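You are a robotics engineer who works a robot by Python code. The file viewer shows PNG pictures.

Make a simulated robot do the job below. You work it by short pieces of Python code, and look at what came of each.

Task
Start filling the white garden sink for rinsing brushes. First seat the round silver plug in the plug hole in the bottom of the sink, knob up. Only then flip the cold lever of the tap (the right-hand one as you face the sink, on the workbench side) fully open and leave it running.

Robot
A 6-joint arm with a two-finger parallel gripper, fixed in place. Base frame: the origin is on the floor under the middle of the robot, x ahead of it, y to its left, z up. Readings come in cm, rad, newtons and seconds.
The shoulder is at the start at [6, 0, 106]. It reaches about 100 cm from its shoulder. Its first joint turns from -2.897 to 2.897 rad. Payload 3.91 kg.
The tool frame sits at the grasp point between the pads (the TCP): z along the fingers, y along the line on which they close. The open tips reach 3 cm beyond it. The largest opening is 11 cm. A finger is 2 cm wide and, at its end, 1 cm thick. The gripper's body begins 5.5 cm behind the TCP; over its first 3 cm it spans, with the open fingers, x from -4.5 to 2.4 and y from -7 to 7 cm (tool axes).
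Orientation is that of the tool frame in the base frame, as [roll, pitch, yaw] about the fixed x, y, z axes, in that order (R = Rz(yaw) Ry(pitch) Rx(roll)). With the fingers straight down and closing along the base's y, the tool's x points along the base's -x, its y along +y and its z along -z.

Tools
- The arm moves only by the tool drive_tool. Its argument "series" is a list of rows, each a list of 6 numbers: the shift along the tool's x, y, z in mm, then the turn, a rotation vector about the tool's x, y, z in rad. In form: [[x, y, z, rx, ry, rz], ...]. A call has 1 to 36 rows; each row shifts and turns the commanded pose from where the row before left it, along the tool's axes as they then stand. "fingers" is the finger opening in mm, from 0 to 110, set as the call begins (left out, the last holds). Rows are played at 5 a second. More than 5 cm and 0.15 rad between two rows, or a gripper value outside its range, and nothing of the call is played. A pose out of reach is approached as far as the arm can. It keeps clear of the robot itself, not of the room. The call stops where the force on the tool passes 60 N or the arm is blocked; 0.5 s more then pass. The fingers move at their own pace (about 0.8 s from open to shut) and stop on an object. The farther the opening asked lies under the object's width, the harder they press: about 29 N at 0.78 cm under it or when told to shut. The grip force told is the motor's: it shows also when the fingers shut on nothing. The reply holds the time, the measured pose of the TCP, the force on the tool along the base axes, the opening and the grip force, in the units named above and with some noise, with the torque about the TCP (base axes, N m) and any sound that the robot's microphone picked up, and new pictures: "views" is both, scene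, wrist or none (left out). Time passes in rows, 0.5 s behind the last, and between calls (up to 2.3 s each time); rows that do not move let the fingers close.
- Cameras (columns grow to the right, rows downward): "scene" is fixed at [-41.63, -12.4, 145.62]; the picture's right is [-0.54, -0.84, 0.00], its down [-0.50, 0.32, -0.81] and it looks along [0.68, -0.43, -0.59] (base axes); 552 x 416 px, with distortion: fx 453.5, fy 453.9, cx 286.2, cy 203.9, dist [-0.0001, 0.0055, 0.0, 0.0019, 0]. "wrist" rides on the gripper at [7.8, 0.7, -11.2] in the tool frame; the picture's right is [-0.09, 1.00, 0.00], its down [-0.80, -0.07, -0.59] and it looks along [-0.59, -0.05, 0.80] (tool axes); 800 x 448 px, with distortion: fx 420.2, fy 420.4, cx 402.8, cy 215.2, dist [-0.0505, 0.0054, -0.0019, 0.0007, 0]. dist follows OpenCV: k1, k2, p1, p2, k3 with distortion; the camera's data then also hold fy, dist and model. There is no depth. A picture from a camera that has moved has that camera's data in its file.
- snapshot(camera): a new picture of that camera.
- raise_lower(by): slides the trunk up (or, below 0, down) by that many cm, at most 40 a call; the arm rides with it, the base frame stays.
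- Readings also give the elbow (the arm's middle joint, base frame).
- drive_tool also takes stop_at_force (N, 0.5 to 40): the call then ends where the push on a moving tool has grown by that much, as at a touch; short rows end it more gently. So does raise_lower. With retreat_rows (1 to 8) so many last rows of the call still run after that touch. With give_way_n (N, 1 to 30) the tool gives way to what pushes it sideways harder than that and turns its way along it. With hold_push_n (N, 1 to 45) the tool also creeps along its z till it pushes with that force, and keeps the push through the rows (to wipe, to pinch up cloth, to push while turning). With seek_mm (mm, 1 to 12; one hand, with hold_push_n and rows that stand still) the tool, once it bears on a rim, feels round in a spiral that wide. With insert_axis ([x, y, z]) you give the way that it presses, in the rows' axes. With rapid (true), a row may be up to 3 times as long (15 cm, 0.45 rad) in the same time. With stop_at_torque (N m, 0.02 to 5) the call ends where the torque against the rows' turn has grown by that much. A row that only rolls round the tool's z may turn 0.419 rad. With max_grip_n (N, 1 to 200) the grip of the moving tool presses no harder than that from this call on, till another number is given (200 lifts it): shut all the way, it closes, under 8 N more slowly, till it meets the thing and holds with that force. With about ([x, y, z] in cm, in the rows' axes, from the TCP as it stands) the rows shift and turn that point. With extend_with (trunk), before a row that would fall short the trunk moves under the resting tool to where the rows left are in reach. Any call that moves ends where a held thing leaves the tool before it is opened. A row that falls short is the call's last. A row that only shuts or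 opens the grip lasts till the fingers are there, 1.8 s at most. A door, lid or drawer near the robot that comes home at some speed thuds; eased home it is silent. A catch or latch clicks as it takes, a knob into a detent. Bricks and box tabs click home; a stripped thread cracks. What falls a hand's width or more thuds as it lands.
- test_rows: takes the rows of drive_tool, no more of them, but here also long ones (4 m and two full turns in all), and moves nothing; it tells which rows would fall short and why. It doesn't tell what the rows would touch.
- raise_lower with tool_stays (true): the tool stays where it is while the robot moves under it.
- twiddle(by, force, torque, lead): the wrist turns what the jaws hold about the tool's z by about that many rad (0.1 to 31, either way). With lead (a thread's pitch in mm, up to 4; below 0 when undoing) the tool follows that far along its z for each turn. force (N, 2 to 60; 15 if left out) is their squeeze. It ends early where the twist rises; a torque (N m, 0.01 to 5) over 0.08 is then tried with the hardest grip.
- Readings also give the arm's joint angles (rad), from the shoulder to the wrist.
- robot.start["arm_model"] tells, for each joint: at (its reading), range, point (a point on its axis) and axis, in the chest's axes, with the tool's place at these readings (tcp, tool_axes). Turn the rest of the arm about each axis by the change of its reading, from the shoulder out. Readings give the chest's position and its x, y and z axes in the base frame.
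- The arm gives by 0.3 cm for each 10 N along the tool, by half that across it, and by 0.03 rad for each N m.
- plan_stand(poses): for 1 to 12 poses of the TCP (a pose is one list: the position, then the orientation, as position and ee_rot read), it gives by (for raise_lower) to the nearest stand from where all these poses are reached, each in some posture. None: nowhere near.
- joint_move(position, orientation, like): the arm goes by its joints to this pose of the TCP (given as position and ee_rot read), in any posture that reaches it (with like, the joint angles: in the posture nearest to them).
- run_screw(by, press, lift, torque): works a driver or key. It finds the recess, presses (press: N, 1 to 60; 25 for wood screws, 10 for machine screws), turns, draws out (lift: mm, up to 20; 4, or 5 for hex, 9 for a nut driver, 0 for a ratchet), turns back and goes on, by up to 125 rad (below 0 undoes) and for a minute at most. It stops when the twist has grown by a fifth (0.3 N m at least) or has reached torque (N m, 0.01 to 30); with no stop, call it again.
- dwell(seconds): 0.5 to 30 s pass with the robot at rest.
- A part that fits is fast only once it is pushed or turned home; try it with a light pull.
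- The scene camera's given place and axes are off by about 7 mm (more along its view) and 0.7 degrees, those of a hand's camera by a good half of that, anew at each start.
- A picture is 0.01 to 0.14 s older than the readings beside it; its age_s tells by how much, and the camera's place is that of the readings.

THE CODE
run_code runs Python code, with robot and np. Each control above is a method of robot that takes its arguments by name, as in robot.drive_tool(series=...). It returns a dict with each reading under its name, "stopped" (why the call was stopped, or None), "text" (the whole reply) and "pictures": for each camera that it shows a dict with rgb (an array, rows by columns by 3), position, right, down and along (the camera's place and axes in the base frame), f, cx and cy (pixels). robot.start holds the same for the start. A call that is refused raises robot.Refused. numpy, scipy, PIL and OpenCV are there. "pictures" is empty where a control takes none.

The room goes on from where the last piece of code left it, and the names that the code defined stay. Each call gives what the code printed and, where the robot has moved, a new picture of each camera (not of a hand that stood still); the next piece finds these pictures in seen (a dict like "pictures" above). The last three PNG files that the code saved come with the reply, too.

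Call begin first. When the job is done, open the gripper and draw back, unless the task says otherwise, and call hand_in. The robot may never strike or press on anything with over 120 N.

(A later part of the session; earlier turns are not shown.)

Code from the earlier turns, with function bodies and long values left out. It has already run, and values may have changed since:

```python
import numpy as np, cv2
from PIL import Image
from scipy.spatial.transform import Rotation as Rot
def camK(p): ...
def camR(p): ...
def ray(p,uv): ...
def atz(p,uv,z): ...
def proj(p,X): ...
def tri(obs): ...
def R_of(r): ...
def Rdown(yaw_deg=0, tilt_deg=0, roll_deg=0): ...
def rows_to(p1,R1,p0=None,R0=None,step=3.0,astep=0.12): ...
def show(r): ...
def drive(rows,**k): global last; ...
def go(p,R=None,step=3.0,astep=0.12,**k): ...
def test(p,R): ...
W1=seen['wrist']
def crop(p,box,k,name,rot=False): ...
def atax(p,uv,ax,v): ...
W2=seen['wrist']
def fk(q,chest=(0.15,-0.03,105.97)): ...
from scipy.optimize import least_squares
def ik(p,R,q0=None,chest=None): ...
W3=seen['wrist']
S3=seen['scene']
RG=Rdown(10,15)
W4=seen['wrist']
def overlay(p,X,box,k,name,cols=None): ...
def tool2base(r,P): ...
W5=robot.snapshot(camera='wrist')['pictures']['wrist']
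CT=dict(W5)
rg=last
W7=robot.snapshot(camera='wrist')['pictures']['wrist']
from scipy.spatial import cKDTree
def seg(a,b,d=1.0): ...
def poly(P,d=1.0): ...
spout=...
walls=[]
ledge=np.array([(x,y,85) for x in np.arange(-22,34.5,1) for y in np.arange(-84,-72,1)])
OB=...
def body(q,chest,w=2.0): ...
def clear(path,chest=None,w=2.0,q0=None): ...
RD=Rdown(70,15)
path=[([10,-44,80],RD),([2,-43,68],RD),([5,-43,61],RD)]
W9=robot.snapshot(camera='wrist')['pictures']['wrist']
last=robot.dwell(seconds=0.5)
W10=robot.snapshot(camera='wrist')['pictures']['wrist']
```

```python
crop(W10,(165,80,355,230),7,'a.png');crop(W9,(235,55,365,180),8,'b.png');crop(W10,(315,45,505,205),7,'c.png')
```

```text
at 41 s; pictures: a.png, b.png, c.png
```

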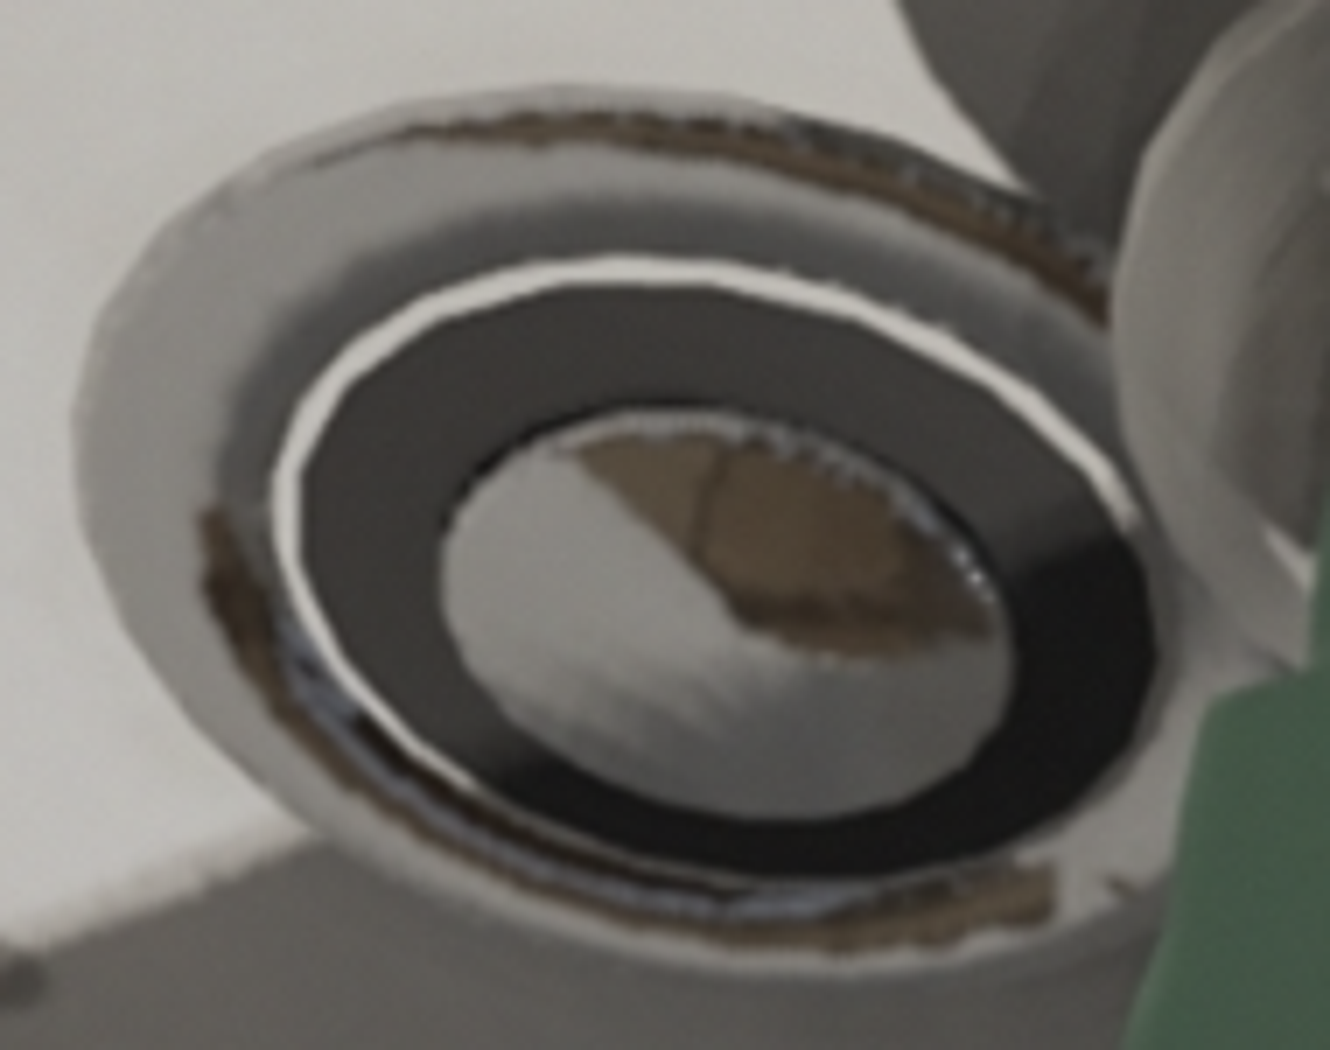

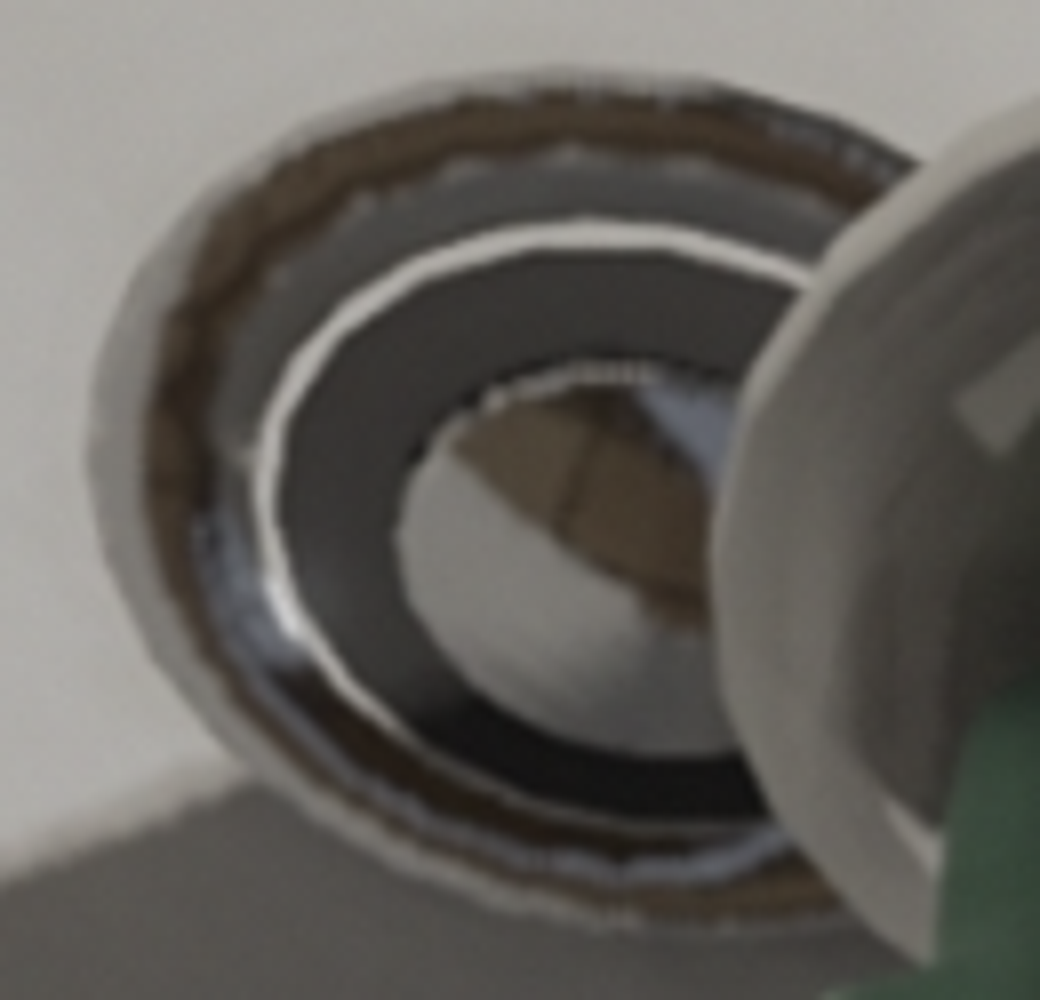

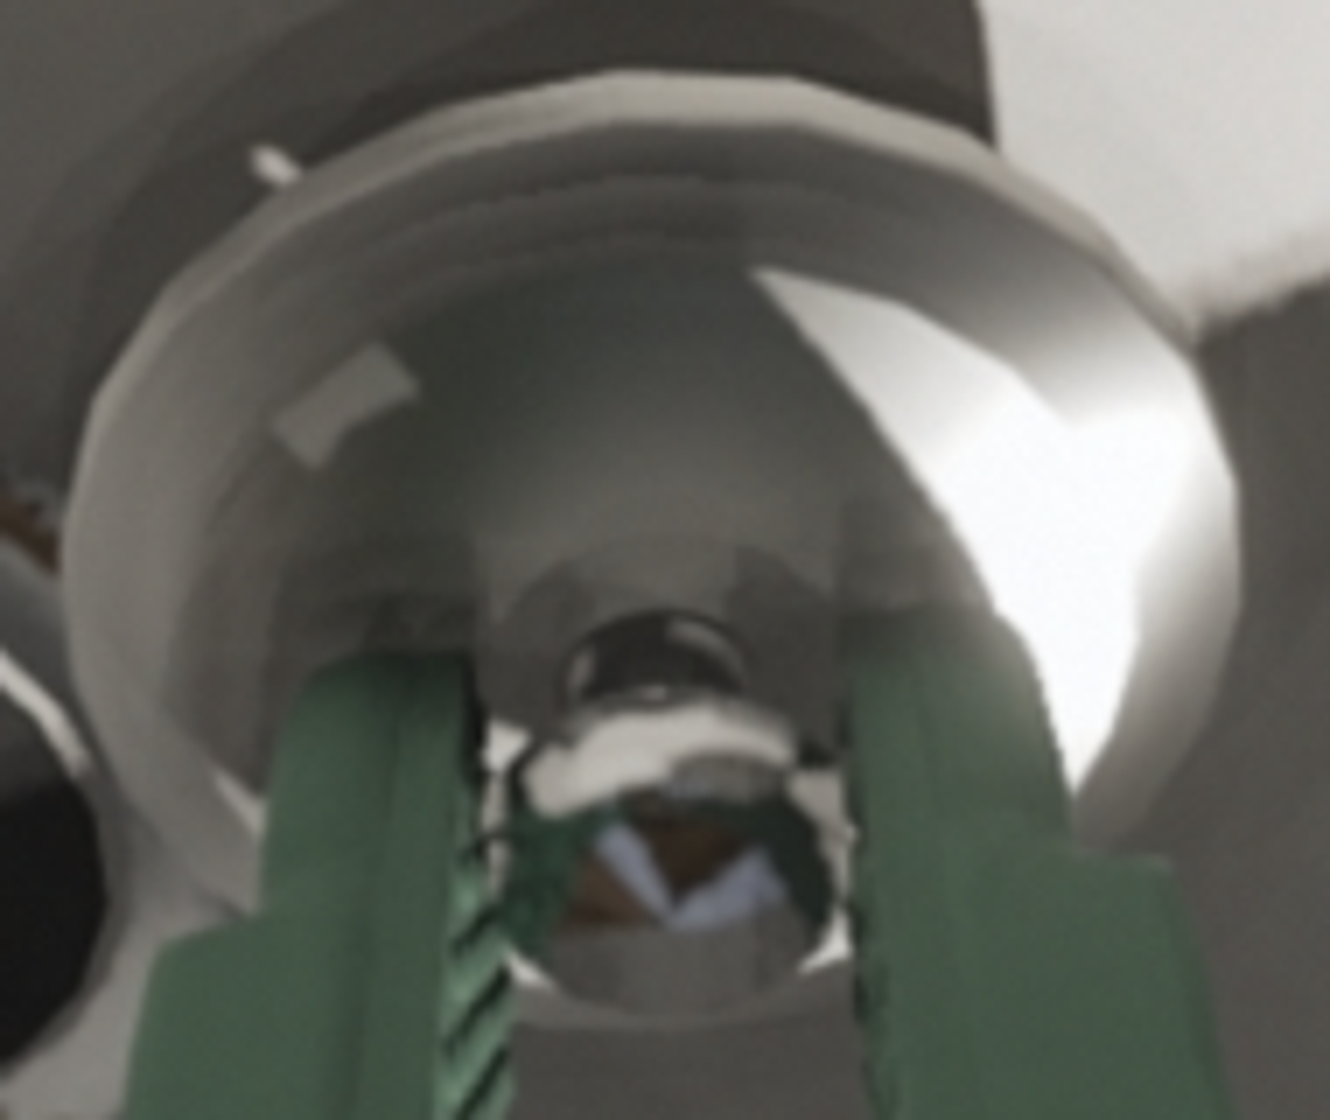

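```python
def unc(pts,box,k): return [((x/k)+box[0]-.5,(y/k)+box[1]-.5) for x,y in pts]
def fitcirc(obs,x0):
    def f(x): return np.array([np.linalg.norm(atz(p,uv,x[2])[:2]-x[:2])-x[3] for p,pts in obs for uv in pts])
    o=least_squares(f,x0);return o.x,np.abs(o.fun).max()
b10=unc([(300,500),(350,385),(440,320),(560,287),(700,285),(850,315),(1000,400),(1120,530),(1158,650),(1110,770),(1000,845),(850,875),(700,870),(540,812),(420,740),(330,625)],(165,80),7)
b9=unc([(280,500),(320,375),(420,292),(560,248),(700,255),(800,290),(760,822),(650,820),(520,790),(400,725),(305,620)],(235,55),8)
b3=unc([(280,500),(350,345),(500,290),(660,355),(722,500),(660,655),(510,720),(350,665)],(320,35),10)
print('black',fitcirc([(W10,b10),(W9,b9),(W3,b3)],[6.3,-51,53,3]))
print('black 9,10',fitcirc([(W10,b10),(W9,b9)],[6.3,-51,53,3]))
o10=unc([(72,430),(105,310),(240,178),(420,105),(600,85),(800,112),(1020,188),(1150,905),(1000,965),(830,980),(600,952),(330,835),(170,690),(95,560)],(165,80),7)
o9=unc([(85,450),(130,280),(300,125),(550,68),(720,82),(900,155),(800,935),(600,928),(400,870),(240,770),(120,600)],(235,55),8)
o3=unc([(170,500),(265,270),(490,175),(730,265),(830,500),(735,730),(510,820),(270,735)],(320,35),10)
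print('outer',fitcirc([(W10,o10),(W9,o9),(W3,o3)],[6.3,-51,53,4.5]))
for z in (53,53.5,54,54.5):
    P=np.array([atz(W10,uv,z) for uv in b10]);o=least_squares(lambda x:np.linalg.norm(P[:,:2]-x[:2],axis=1)-x[2],[6,-51,3]);print(z,o.x)
# plug rim (upper edge of the side band)
p4=unc([(100,480),(165,320),(300,210),(480,165),(650,165),(820,235),(940,335),(988,500),(930,690),(750,820),(560,862),(350,825),(190,710)],(337,55),9)
p5=unc([(185,330),(225,205),(340,100),(520,42),(650,50),(780,115),(865,190),(898,340),(850,470),(700,605),(540,630),(380,600),(240,495)],(300,30),5)
p7=unc([(218,420),(250,320),(370,215),(530,168),(640,172),(780,225),(862,305),(890,410),(850,530),(560,688),(260,570)],(270,20),4)
p2=unc([(190,395),(280,290),(420,228),(560,212),(700,225),(790,330),(730,450),(620,520),(330,548),(230,490)],(426,77),12)
print('plug',fitcirc([(W4,p4),(W5,p5),(W7,p7),(W2,p2)],[29,-79.6,86,3.4]),fitcirc([(W4,p4),(W5,p5),(W7,p7)],[29,-79.6,86,3.4]))
print(rg['position'])
```

```text
black (array([  6.433, -51.112,  54.546,   2.998]), np.float64(0.33543260985574364))
black 9,10 (array([  6.382, -50.934,  54.684,   2.984]), np.float64(0.0812107997706426))
outer (array([  6.417, -51.208,  54.448,   4.471]), np.float64(0.39765834491599517))
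53 [  7.562 -52.284   3.318]
53.5 [  7.203 -51.886   3.219]
54 [  6.844 -51.488   3.12 ]
54.5 [  6.485 -51.09    3.022]
plug (array([ 29.118, -79.534,  86.046,   3.291]), np.float64(0.351220035130007)) (array([ 29.221, -80.279,  85.072,   3.461]), np.float64(0.19944439490306287))
[28.81, -79.09, 89.92]
at 41 s; pictures: none, as the robot has not moved
```

```python
def adj(p,d):
    # d: shift (cm) and turn (rad) in the camera's own axes
    Rc=camR(p);q=dict(p);q['position']=np.array(p['position'])+Rc.T@d[:3]
    q['right'],q['down'],q['along']=(Rc.T@Rot.from_rotvec(d[3:6]).as_matrix()).T;return q
views={'W1':W1,'W2':W2,'W3':W3,'W4':W4,'W5':W5,'W7':W7,'W9':W9,'W10':W10};vn=list(views)
Pobs={'sp1':[('W3',(381,142)),('W9',(223.5,168)),('W10',(160,217.5)),('S',(343,351.5))],
 'sp2':[('W3',(388,186)),('W9',(152,200)),('W10',(80,251)),('S',(369,336.5))],
 'sp3':[('W3',(486,73.5)),('W9',(536.5,207.5)),('S',(235.3,343.7))][:2],
 'sp4':[('W9',(617.5,112)),('W10',(665,149.5)),('S',(222.7,383))],
 'sp5':[('W9',(644.5,146)),('W10',(694,188)),('S',(208.3,372))],
 'sp6':[('W3',(309,46)),('S',(310.5,410))],
 'knob':[('W5',(409.3,128)),('W4',(398,131.5)),('W2',(468,121)),('W1',(466,203.5)),('S',(361,163.5))]}
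pn=list(Pobs)
Cobs={'black':[('W10',b10),('W9',b9),('W3',b3),('S',unc([(222,350),(280,240),(410,195),(545,240),(603,350),(550,475),(420,525),(290,470)],(285,345),14))],
      'outer':[('W10',o10),('W9',o9),('W3',o3)],'plug':[('W4',p4),('W5',p5),('W7',p7),('W2',p2)]}
fing=[((268,148.5),-5.49),((553,124),5.49),((330,142),-3.0),((488,128.5),3.0),((349,140.5),-2.235),((469,130.5),2.235)]
def unpack(x):
    dw=x[:6];ds=x[6:12];C={n:adj(adj(views[n],dw),x[12+6*i:18+6*i]) for i,n in enumerate(vn)};C['S']=adj(S3,ds)
    k=12+6*len(vn);X=x[k:k+3*len(pn)].reshape(-1,3);y=x[k+3*len(pn):];return dw,ds,C,X,y
def res(x):
    dw,ds,C,X,y=unpack(x);o=[dw[:3]/0.3,dw[3:]/0.005,ds[:3]/0.6,ds[3:]/0.01]
    nz=x[12:12+6*len(vn)].reshape(-1,6);o+=[(nz[:,:3]/0.07).ravel(),(nz[:,3:]/0.002).ravel()]
    for i,n in enumerate(pn):
        for v,uv in Pobs[n]: o.append((proj(C[v],X[i])[0]-uv)/1.0)
    circ={'black':(y[0],y[1],y[2],y[3]),'outer':(y[0],y[1],y[2],y[4]),'plug':y[5:9]}
    for n,c in circ.items():
        for v,pts in Cobs[n]:
            sc=np.linalg.norm(C[v]['position']-np.array(c[:3]))/420*2.5
            o.append([(np.linalg.norm(atz(C[v],uv,c[2])[:2]-c[:2])-c[3])/sc for uv in pts])
    ct=adj(CT,dw);tips=[atz(ct,uv,3) for uv,_ in fing]
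    o.append([(tips[i][1]+tips[i+1][1])/2/0.03 for i in (0,2,4)])
    o.append([(atz(ct,(356.5,181),3)[0]+atz(ct,(349,140.5),3)[0])/2/0.1])
    o.append((X[-1][:2]-y[5:7])/0.05)
    return np.concatenate([np.ravel(a) for a in o])
X0=np.array([tri([((views[v] if v!='S' else S3),uv) for v,uv in Pobs[n]])[0] for n in pn])
x0=np.r_[np.zeros(12+6*len(vn)),X0.ravel(),6.4,-51,54.5,3,4.5,29,-79.6,86,3.3]
o=least_squares(res,x0,loss='soft_l1',x_scale='jac',max_nfev=30)
dw,ds,C,X,y=unpack(o.x);print(o.cost,len(o.fun),'dw',dw,'ds',ds);print(dict(zip(pn,X)));print(y)
print('plug centre rel. TCP at grasp',y[5:8]-np.array(rg['position']))
```

```text
105.22396483577634 235 dw [-0.209  0.18  -0.392  0.001 -0.002  0.003] ds [ 0.261  0.008  1.132  0.004  0.002 -0.004]
{'sp1': array([  6.588, -59.657,  54.804]), 'sp2': array([  6.726, -67.51 ,  54.754]), 'sp3': array([ 21.797, -39.611,  54.772]), 'sp4': array([ 14.355, -32.515,  54.57 ]), 'sp5': array([ 18.449, -30.859,  54.634]), 'sp6': array([ -1.066, -45.089,  54.776]), 'knob': array([ 28.917, -79.61 ,  87.781])}
[  6.131 -51.161  54.877   3.008   4.477  28.917 -79.613  86.003   3.341]
plug centre rel. TCP at grasp [ 0.107 -0.523 -3.917]
at 41 s; pictures: none, as the robot has not moved
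```

```python
T=np.array([5.64,-50.98])
r=go([5,-43,63],RD,step=1)
r=go([*T,63],RD,step=1,stop_at_force=6)
r=go([*T,61.5],RD,step=0.5,stop_at_force=4)
last=robot.dwell(seconds=0.5);show(last)
W11=robot.snapshot(camera='wrist')['pictures']['wrist'];S11=robot.snapshot(camera='scene')['pictures']['scene']
a=np.linspace(0,2*np.pi,36,endpoint=False)
circ=lambda c,r:np.c_[c[0]+r*np.cos(a),c[1]+r*np.sin(a),np.full(36,c[2])]
overlay(adj(W11,dw),circ([6.13,-51.16,54.88],4.48),(280,0,540,230),4,'a.png');crop(S11,(265,320,365,410),10,'b.png')
```

```text
t 42.2 pos [5.0, -42.9, 62.96] rot [3.14, 0.263, 2.794] F [0.3, -0.6, -1.1] T [-0.01, 0.01, 0.0] w 1.9 g 28.7 
  q [1.604, 1.185, 0.0, 1.611, 0.777, 0.361, -1.986] elbow [4.72, -38.08, 119.66] chest [-0.12, -0.11, 99.07] stopped None
   ["joints allow a turn about the tool's z of: [4.887, -1.047]"]
t 45.8 pos [5.56, -50.91, 63.06] rot [-3.134, 0.261, 2.785] F [0.0, 0.5, -0.9] T [-0.04, 0.02, -0.02] w 1.9 g 29.3 
  q [1.567, 1.222, 0.0, 1.412, 0.555, 0.471, -1.703] elbow [6.3, -38.6, 118.03] chest [-0.11, -0.14, 99.07] stopped None
   ["joints allow a turn about the tool's z of: [4.712, -1.222]"]
t 47.1 pos [5.62, -51.01, 61.44] rot [3.134, 0.262, 2.79] F [-0.1, -0.4, -0.1] T [0.02, -0.02, -0.01] w 1.9 g 28.6 
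  q [1.569, 1.26, 0.0, 1.384, 0.567, 0.476, -1.723] elbow [5.96, -39.23, 117.18] chest [-0.11, -0.14, 99.07] stopped None
   ["joints allow a turn about the tool's z of: [4.712, -1.222]"]
t 47.6 pos [5.61, -51.01, 61.45] rot [3.134, 0.262, 2.79] F [0.4, 1.0, -0.6] T [0.0, -0.04, 0.01] w 1.9 g 29.0 
  q [1.569, 1.26, 0.0, 1.384, 0.567, 0.476, -1.723] elbow [5.96, -39.23, 117.18] chest [-0.12, -0.14, 99.07] stopped None
   ['mean force: [-0.09, 0.05, -0.54]']
at 48 s; pictures: scene, wrist, a.png, b.png
```

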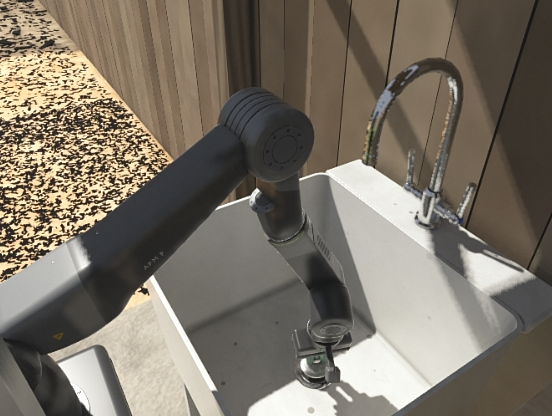

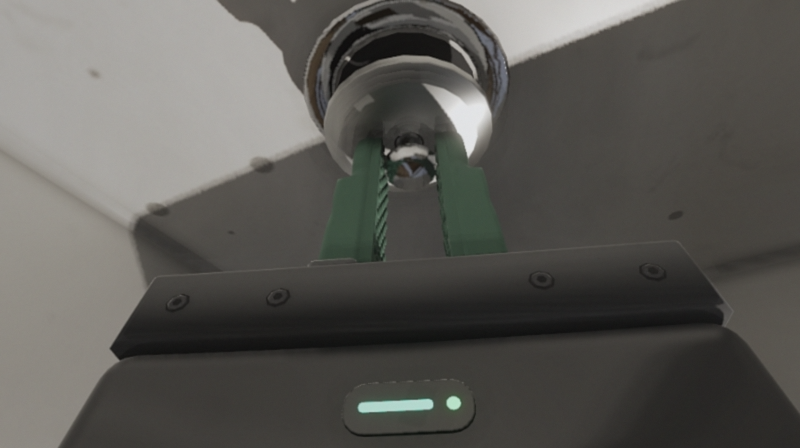

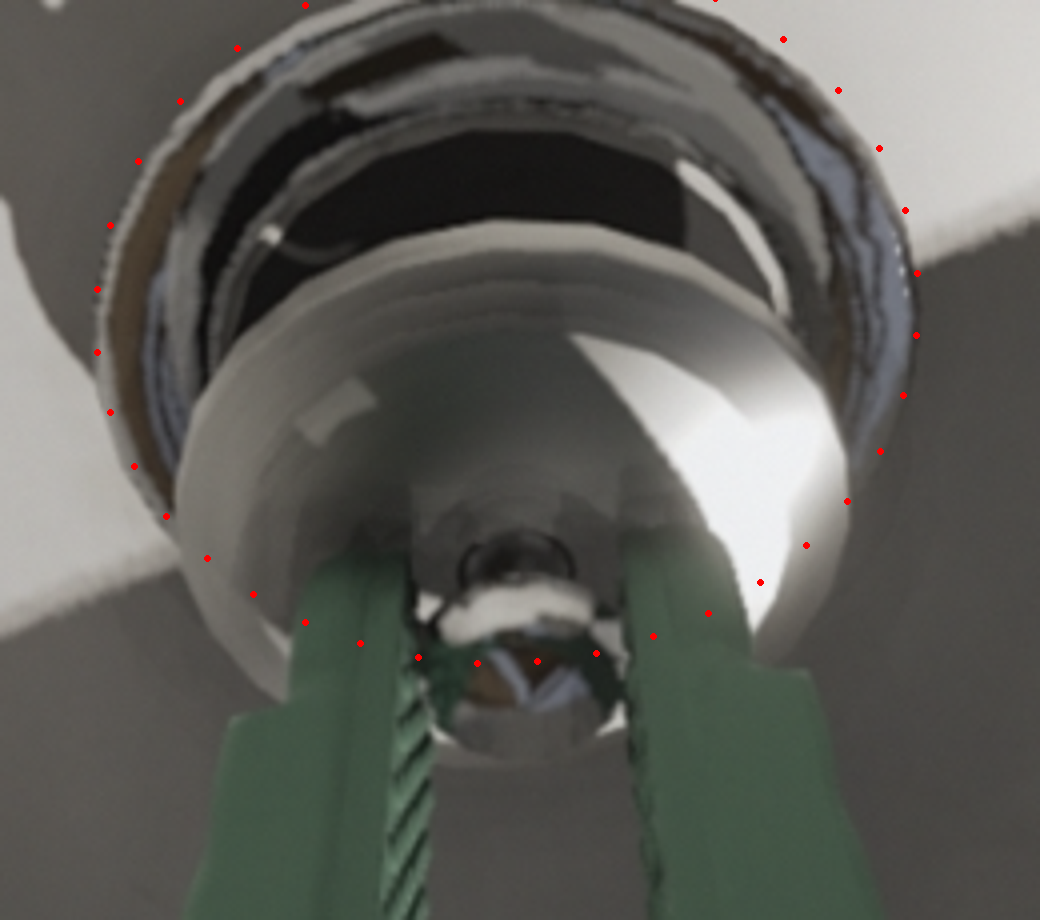

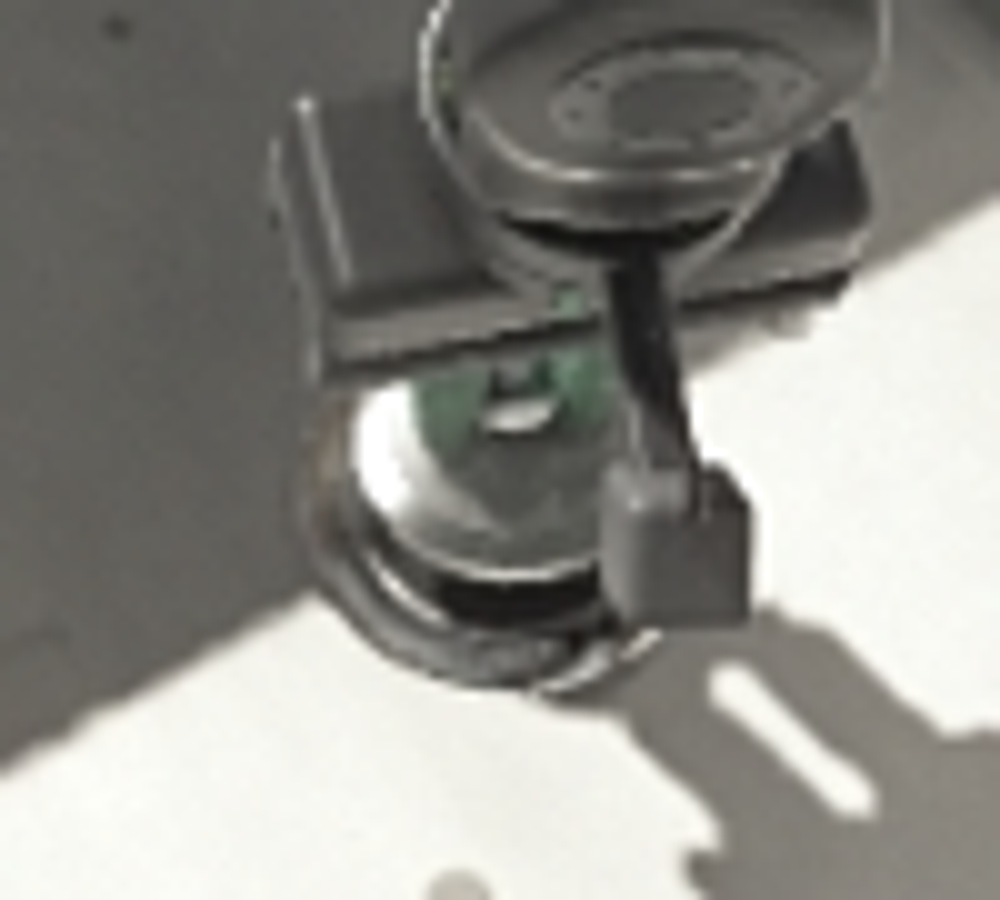

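```python
r=go([T[0]+0.05,T[1],58.0],RD,step=0.2,stop_at_force=4)
last=robot.dwell(seconds=0.5);show(last)
W12=robot.snapshot(camera='wrist')['pictures']['wrist'];S12=robot.snapshot(camera='scene')['pictures']['scene']
overlay(adj(W12,dw),circ([6.13,-51.16,54.88],4.48),(280,0,540,230),4,'a.png');crop(S12,(265,320,365,410),10,'b.png')
```

```text
t 51.0 pos [5.64, -51.08, 59.07] rot [-3.14, 0.261, 2.8] F [1.1, 0.5, 0.3] T [0.02, 0.01, -0.02] w 1.9 g 28.8 
  q [1.569, 1.312, 0.0, 1.354, 0.592, 0.45, -1.761] elbow [6.11, -40.31, 114.97] chest [-0.12, -0.14, 99.07] stopped stopped in row 14: the force on the tool changed by as much as was asked; the commanded pose now lies on the row's line, as far along as the tool got
   ["joints allow a turn about the tool's z of: [4.712, -1.222]", "stopped in row 14: the force on the tool changed by as much as was asked; the commanded pose now lies on the row's line, as far along as the tool got"]
t 51.5 pos [5.63, -51.09, 59.08] rot [-3.14, 0.261, 2.8] F [-0.2, 0.0, -0.3] T [0.0, -0.02, 0.01] w 1.9 g 28.6 
  q [1.569, 1.312, 0.0, 1.354, 0.592, 0.45, -1.761] elbow [6.11, -40.31, 114.97] chest [-0.12, -0.14, 99.07] stopped None
   ['mean force: [0.21, -0.35, -0.14]']
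at 51 s; pictures: scene, wrist, a.png, b.png
```

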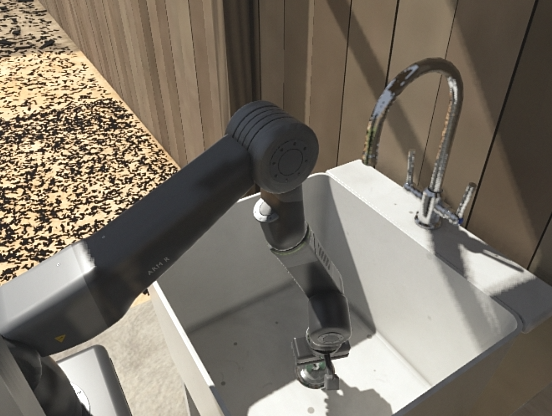

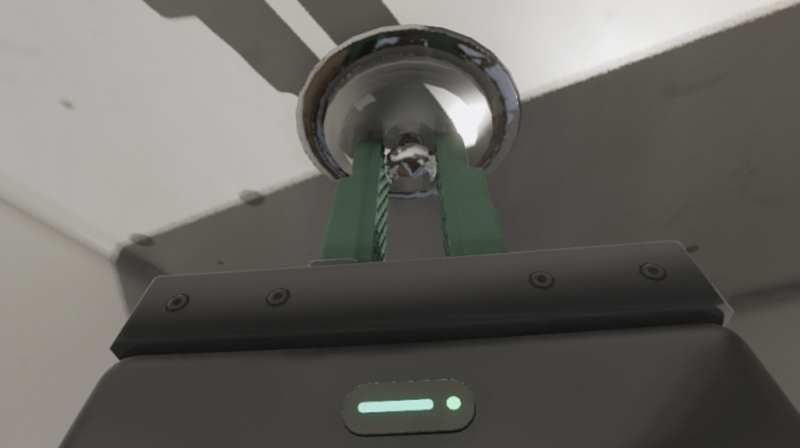

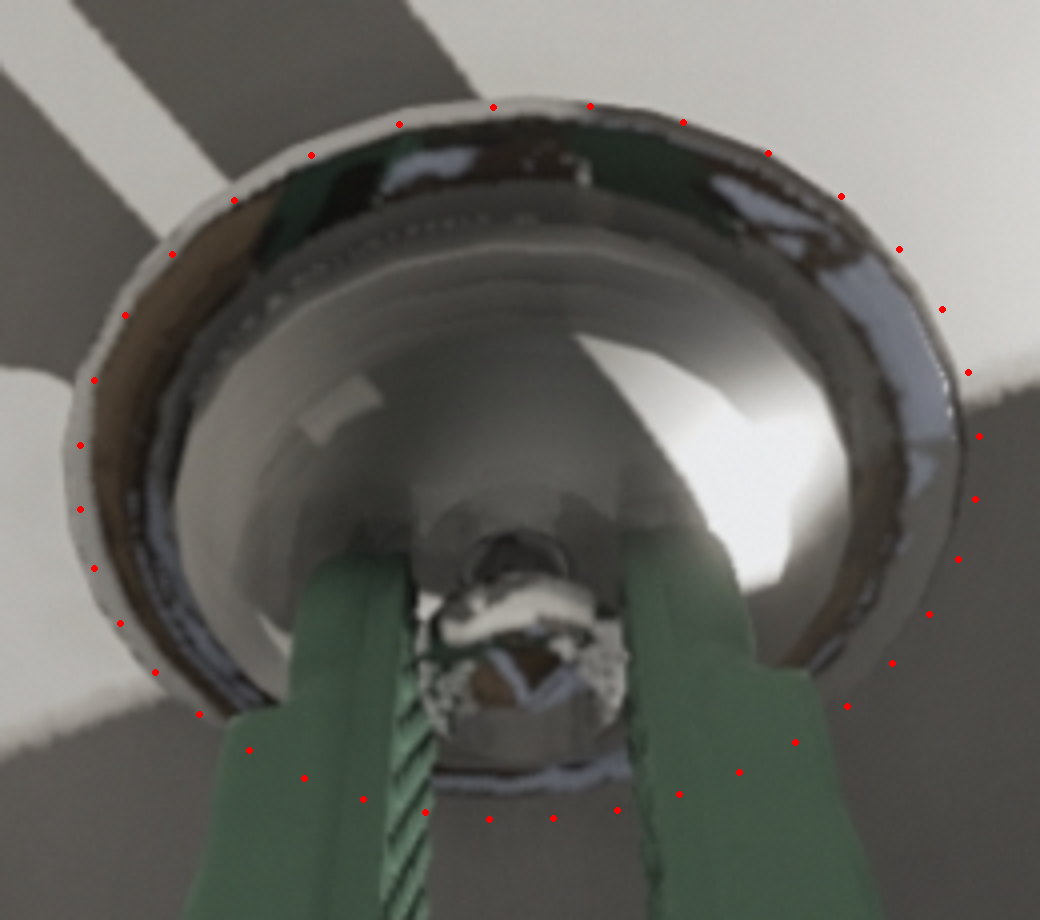

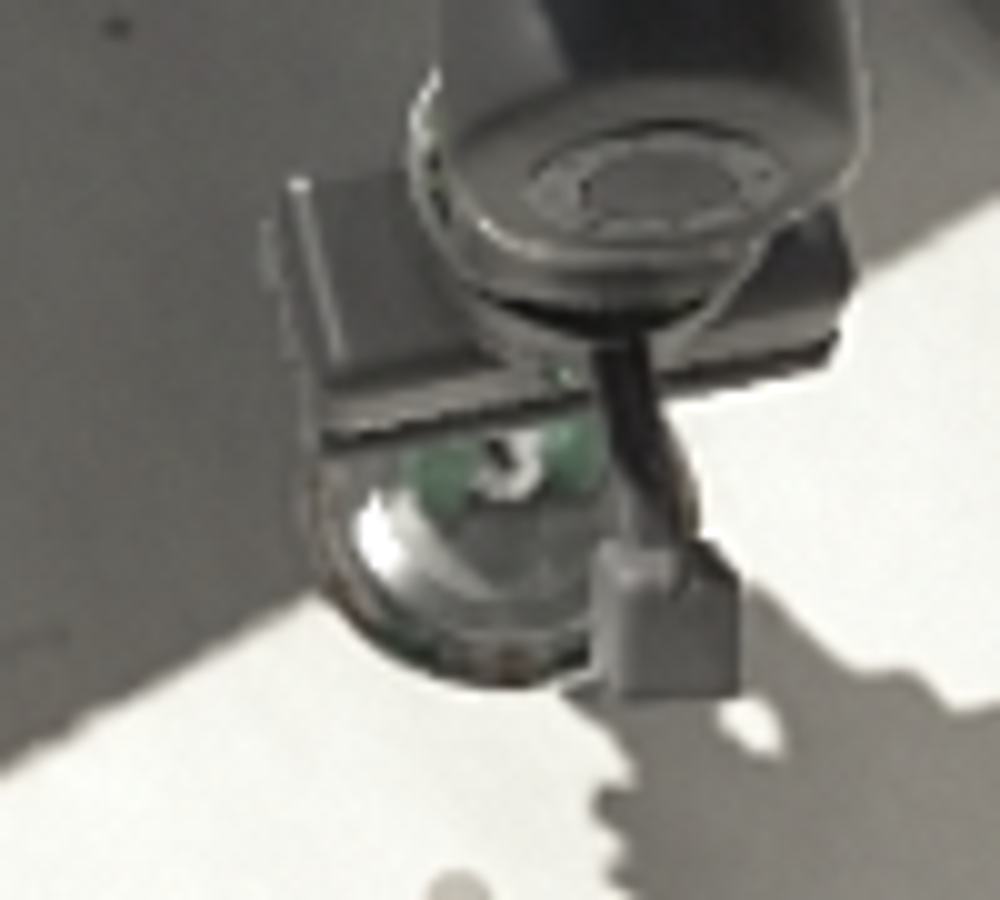

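```python
upD=RD.T@np.array([0,0,1.])
r=drive([list(-upD*0.8)+[0,0,0]]*10,stop_at_force=10)
last=robot.dwell(seconds=0.5);show(last)
W13=robot.snapshot(camera='wrist')['pictures']['wrist']
crop(W13,(280,0,540,230),4,'a.png')
Wc=adj(W12,dw)
o12=unc([(63,460),(90,340),(170,230),(300,145),(520,96),(700,125),(840,205),(940,335),(963,440),(930,585),(840,695),(560,792),(470,793),(200,705),(90,570)],(280,0),4)
print('outer',fitcirc([(Wc,o12)],[6.1,-51,54.8,4.48]) if 0 else '')
def fitR(p,pts,R,x0):
    o=least_squares(lambda x:[np.linalg.norm(atz(p,uv,x[2])[:2]-x[:2])-R for uv in pts],x0);return o.x,np.abs(o.fun).max()
print(fitR(Wc,o12,4.48,[6,-51,55]));print(fitR(Wc,p7,3.34,[6,-51,55]))
print('on ledge',fitR(adj(W7,dw),p7,3.34,[29,-79,86]))
```

```text
t 53.1 pos [5.61, -51.13, 59.04] rot [3.138, 0.263, 2.8] F [0.6, 0.4, -0.1] T [0.0, -0.01, -0.02] w 1.9 g 29.2 
  q [1.571, 1.314, 0.0, 1.351, 0.592, 0.457, -1.763] elbow [6.14, -40.27, 114.68] chest [-0.11, -0.14, 99.06] stopped stopped in row 6: the force on the tool changed by as much as was asked; the commanded pose now lies on the row's line, as far along as the tool got
   ["joints allow a turn about the tool's z of: [4.712, -1.222]", "stopped in row 6: the force on the tool changed by as much as was asked; the commanded pose now lies on the row's line, as far along as the tool got"]
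t 53.7 pos [5.51, -51.21, 59.11] rot [3.138, 0.263, 2.8] F [1.0, 0.4, 1.0] T [-0.01, -0.01, -0.01] w 1.9 g 29.0 
  q [1.573, 1.314, 0.0, 1.349, 0.592, 0.459, -1.763] elbow [6.14, -40.27, 114.68] chest [-0.11, -0.12, 99.08] stopped None
   ['mean force: [0.63, 0.64, 1.29]']
outer 
(array([  6.104, -51.277,  54.569]), np.float64(0.1488598315431009))
(array([  6.041, -51.311,  55.082]), np.float64(0.07289600551467013))
on ledge (array([ 28.925, -79.495,  85.907]), np.float64(0.06960826110073093))
at 54 s; pictures: scene, wrist, a.png
```

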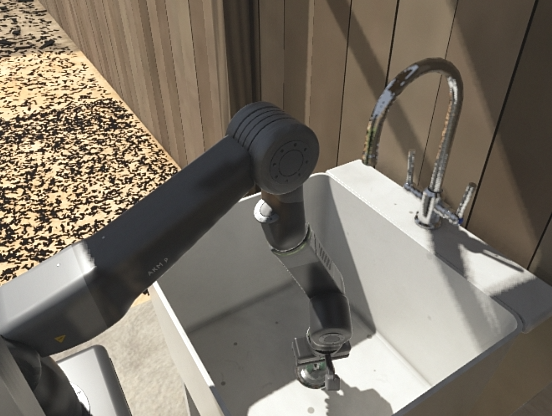

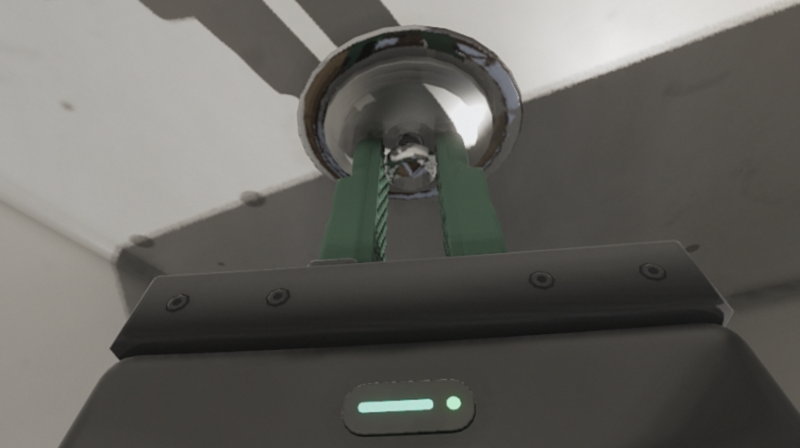

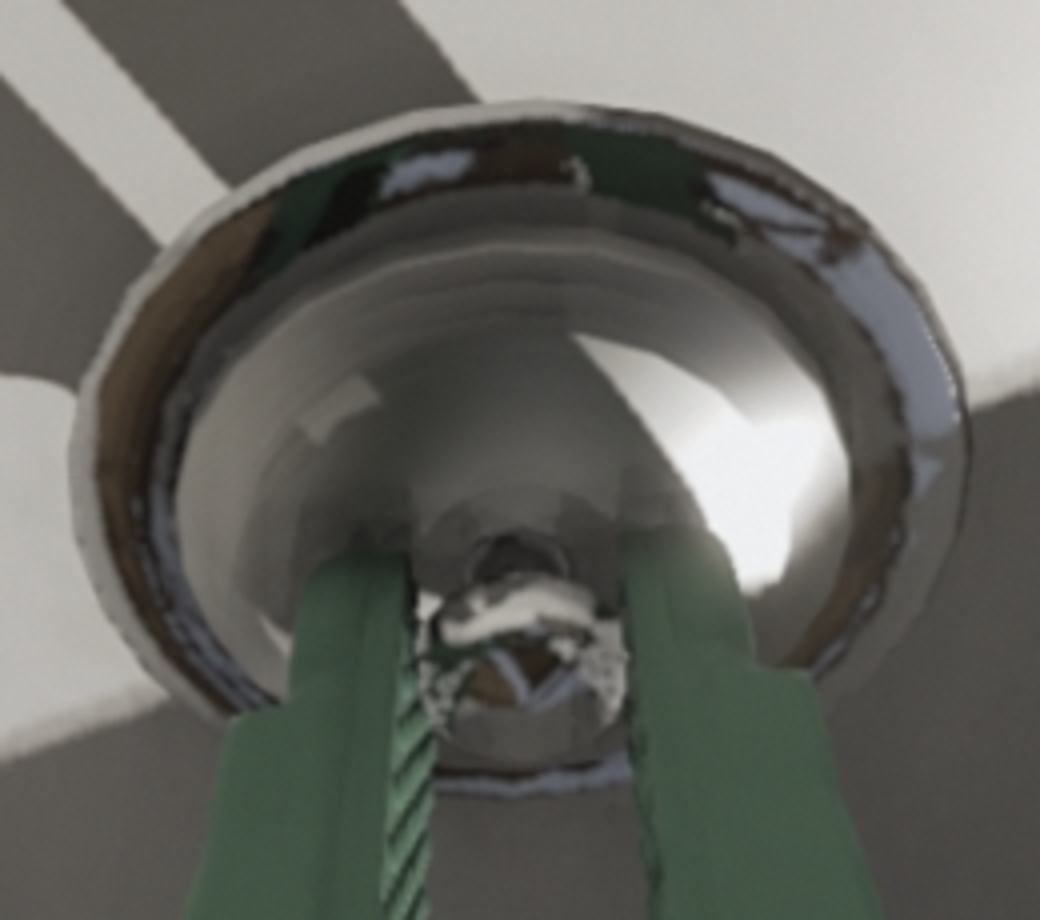

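```python
r=drive([[0]*6]*5,fingers=38)
p=np.array(last['position'])
r=go(p+[0,0,4],RD,step=0.8)
r=go([2.5,-49.5,64],RD,step=1.5,fingers=90)
W14=robot.snapshot(camera='wrist')['pictures']['wrist']
crop(W14,(280,0,540,230),4,'a.png')
```

```text
t 55.2 pos [5.5, -51.23, 59.06] rot [3.136, 0.265, 2.8] F [0.7, 0.4, 0.5] T [0.01, 0.01, 0.01] w 3.8 g 0.1 
  q [1.573, 1.316, 0.0, 1.347, 0.592, 0.461, -1.761] elbow [5.77, -40.59, 114.73] chest [-0.12, -0.14, 99.07] stopped None
   ['mean force: [0.42, 0.27, 0.67]', "joints allow a turn about the tool's z of: [4.712, -1.222]"]
t 56.7 pos [5.65, -51.18, 62.97] rot [-3.139, 0.263, 2.793] F [0.0, 0.0, 1.4] T [0.02, 0.04, -0.04] w 3.8 g 0.1 
  q [1.566, 1.223, 0.0, 1.407, 0.555, 0.476, -1.709] elbow [6.12, -38.74, 118.31] chest [-0.11, -0.13, 99.07] stopped None
   ["joints allow a turn about the tool's z of: [4.712, -1.222]"]
t 57.9 pos [2.48, -49.46, 63.86] rot [3.138, 0.257, 2.786] F [0.2, 0.2, -1.2] T [0.01, 0.0, 0.0] w 9.04 g 0.0 
  q [1.63, 1.194, 0.0, 1.454, 0.553, 0.482, -1.766] elbow [3.8, -38.0, 119.72] chest [-0.13, -0.13, 99.07] stopped None
   ["joints allow a turn about the tool's z of: [4.712, -1.222]"]
at 58 s; pictures: scene, wrist, a.png
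```

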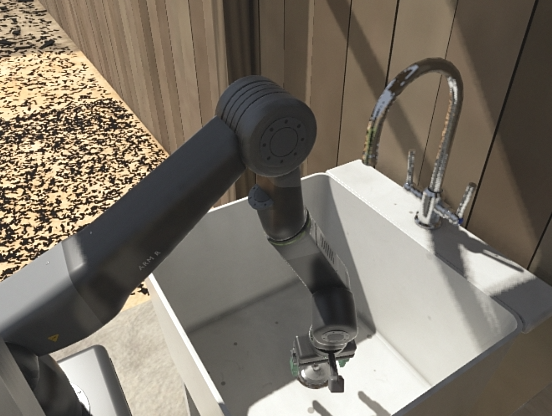

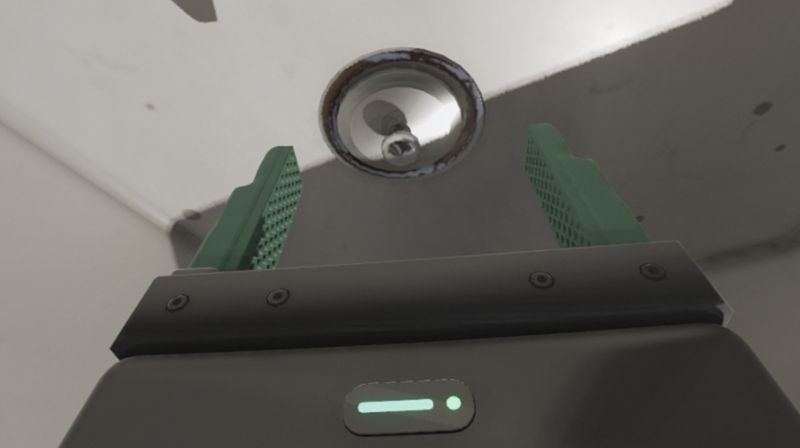

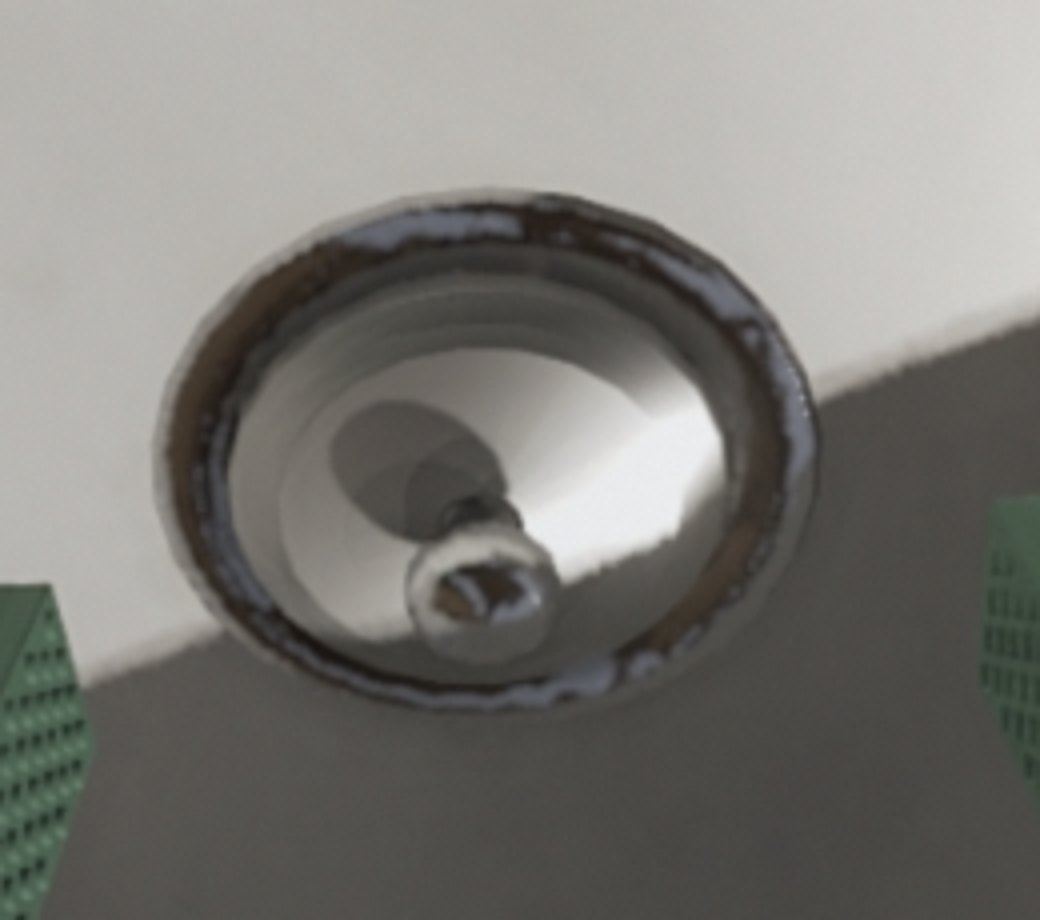

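```python
Wc=adj(W14,dw)
print(fitR(Wc,unc([(153,470),(185,350),(300,235),(490,186),(640,218),(770,315),(822,430),(790,560),(660,680),(480,718),(300,680),(190,580)],(280,0),4),4.48,[6,-51,55]))
print(fitR(Wc,unc([(228,475),(265,370),(370,302),(500,285),(620,315),(700,385),(724,460),(680,600),(500,682),(330,650),(250,570)],(280,0),4),3.34,[6,-51,55]))
path=[([8,-44,80],RD),([12,-42,98],RD),([6.5,-41,100],Rdown(0,0))]
clear(path,w=9)
r=go([8,-44,80],RD,step=2)
r=go([12,-42,98],RD,step=2)
r=go([6.5,-41,100],Rdown(0,0),step=2,astep=0.1)
W15=robot.snapshot(camera='wrist')['pictures']['wrist'];S15=robot.snapshot(camera='scene')['pictures']['scene']
u,v=proj(W15,[6.2,-51.2,55])[0].astype(int);crop(W15,(u-50,v-50,u+50,v+50),9,'a.png');crop(S15,(285,345,345,400),14,'b.png')
```

```text
(array([  6.003, -51.15 ,  54.816]), np.float64(0.08519133561590753))
(array([  5.751, -51.195,  55.326]), np.float64(0.05023595384658108))
[  8 -44  80] {'spout': (10.2, 'fore'), 'basin': (9.0, 'cam'), 'ledge': (17.8, 'hand'), 'hot': (26.2, 'hand'), 'wall': (29.1, 'hand')} q [ 1.5   0.77  0.    1.73  0.45  0.58 -1.52] min q5 0.49 ikerr 0.000
[ 12 -42  98] {'spout': (8.4, 'hand'), 'basin': (10.5, 'hand'), 'ledge': (21.2, 'hand'), 'hot': (26.8, 'hand'), 'wall': (34.2, 'hand')} q [ 1.38  0.38 -0.    1.69  0.28  0.96 -1.18] min q5 0.62 ikerr 0.000
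[  6.5 -41.  100. ] {'spout': (8.4, 'hand'), 'basin': (16.0, 'fing'), 'ledge': (27.6, 'fing'), 'hot': (28.9, 'hand'), 'wall': (36.0, 'hand')} q [ 1.39  0.36  0.    1.68 -0.    1.11  0.18] min q5 0.95 ikerr 0.000
t 60.3 pos [7.98, -43.9, 80.12] rot [-3.14, 0.266, 2.794] F [0.1, 0.1, -0.7] T [0.01, 0.01, -0.01] w 9.04 g 0.0 
  q [1.503, 0.766, 0.0, 1.733, 0.452, 0.574, -1.527] elbow [7.79, -26.3, 133.47] chest [-0.1, -0.09, 99.07] stopped None
   ["joints allow a turn about the tool's z of: [4.538, -1.396]"]
t 62.8 pos [12.2, -41.85, 97.93] rot [-3.141, 0.254, 2.795] F [0.7, -0.1, 0.7] T [-0.03, -0.01, 0.0] w 9.04 g 0.0 
  q [1.377, 0.374, 0.0, 1.693, 0.267, 0.955, -1.171] elbow [8.27, -10.72, 141.02] chest [-0.06, -0.15, 98.99] stopped None
   ["joints allow a turn about the tool's z of: [4.189, -1.745]"]
t 65.9 pos [6.36, -41.13, 99.88] rot [3.14, 0.005, 1.574] F [-0.5, 0.3, 0.0] T [-0.03, -0.01, 0.02] w 9.04 g 0.0 
  q [1.401, 0.358, 0.0, 1.679, 0.002, 1.1, 0.168] elbow [7.85, -10.26, 141.09] chest [-0.06, -0.15, 98.99] stopped None
   ["joints allow a turn about the tool's z of: [2.793, -3.142]"]
at 66 s; pictures: scene, wrist, a.png, b.png
```

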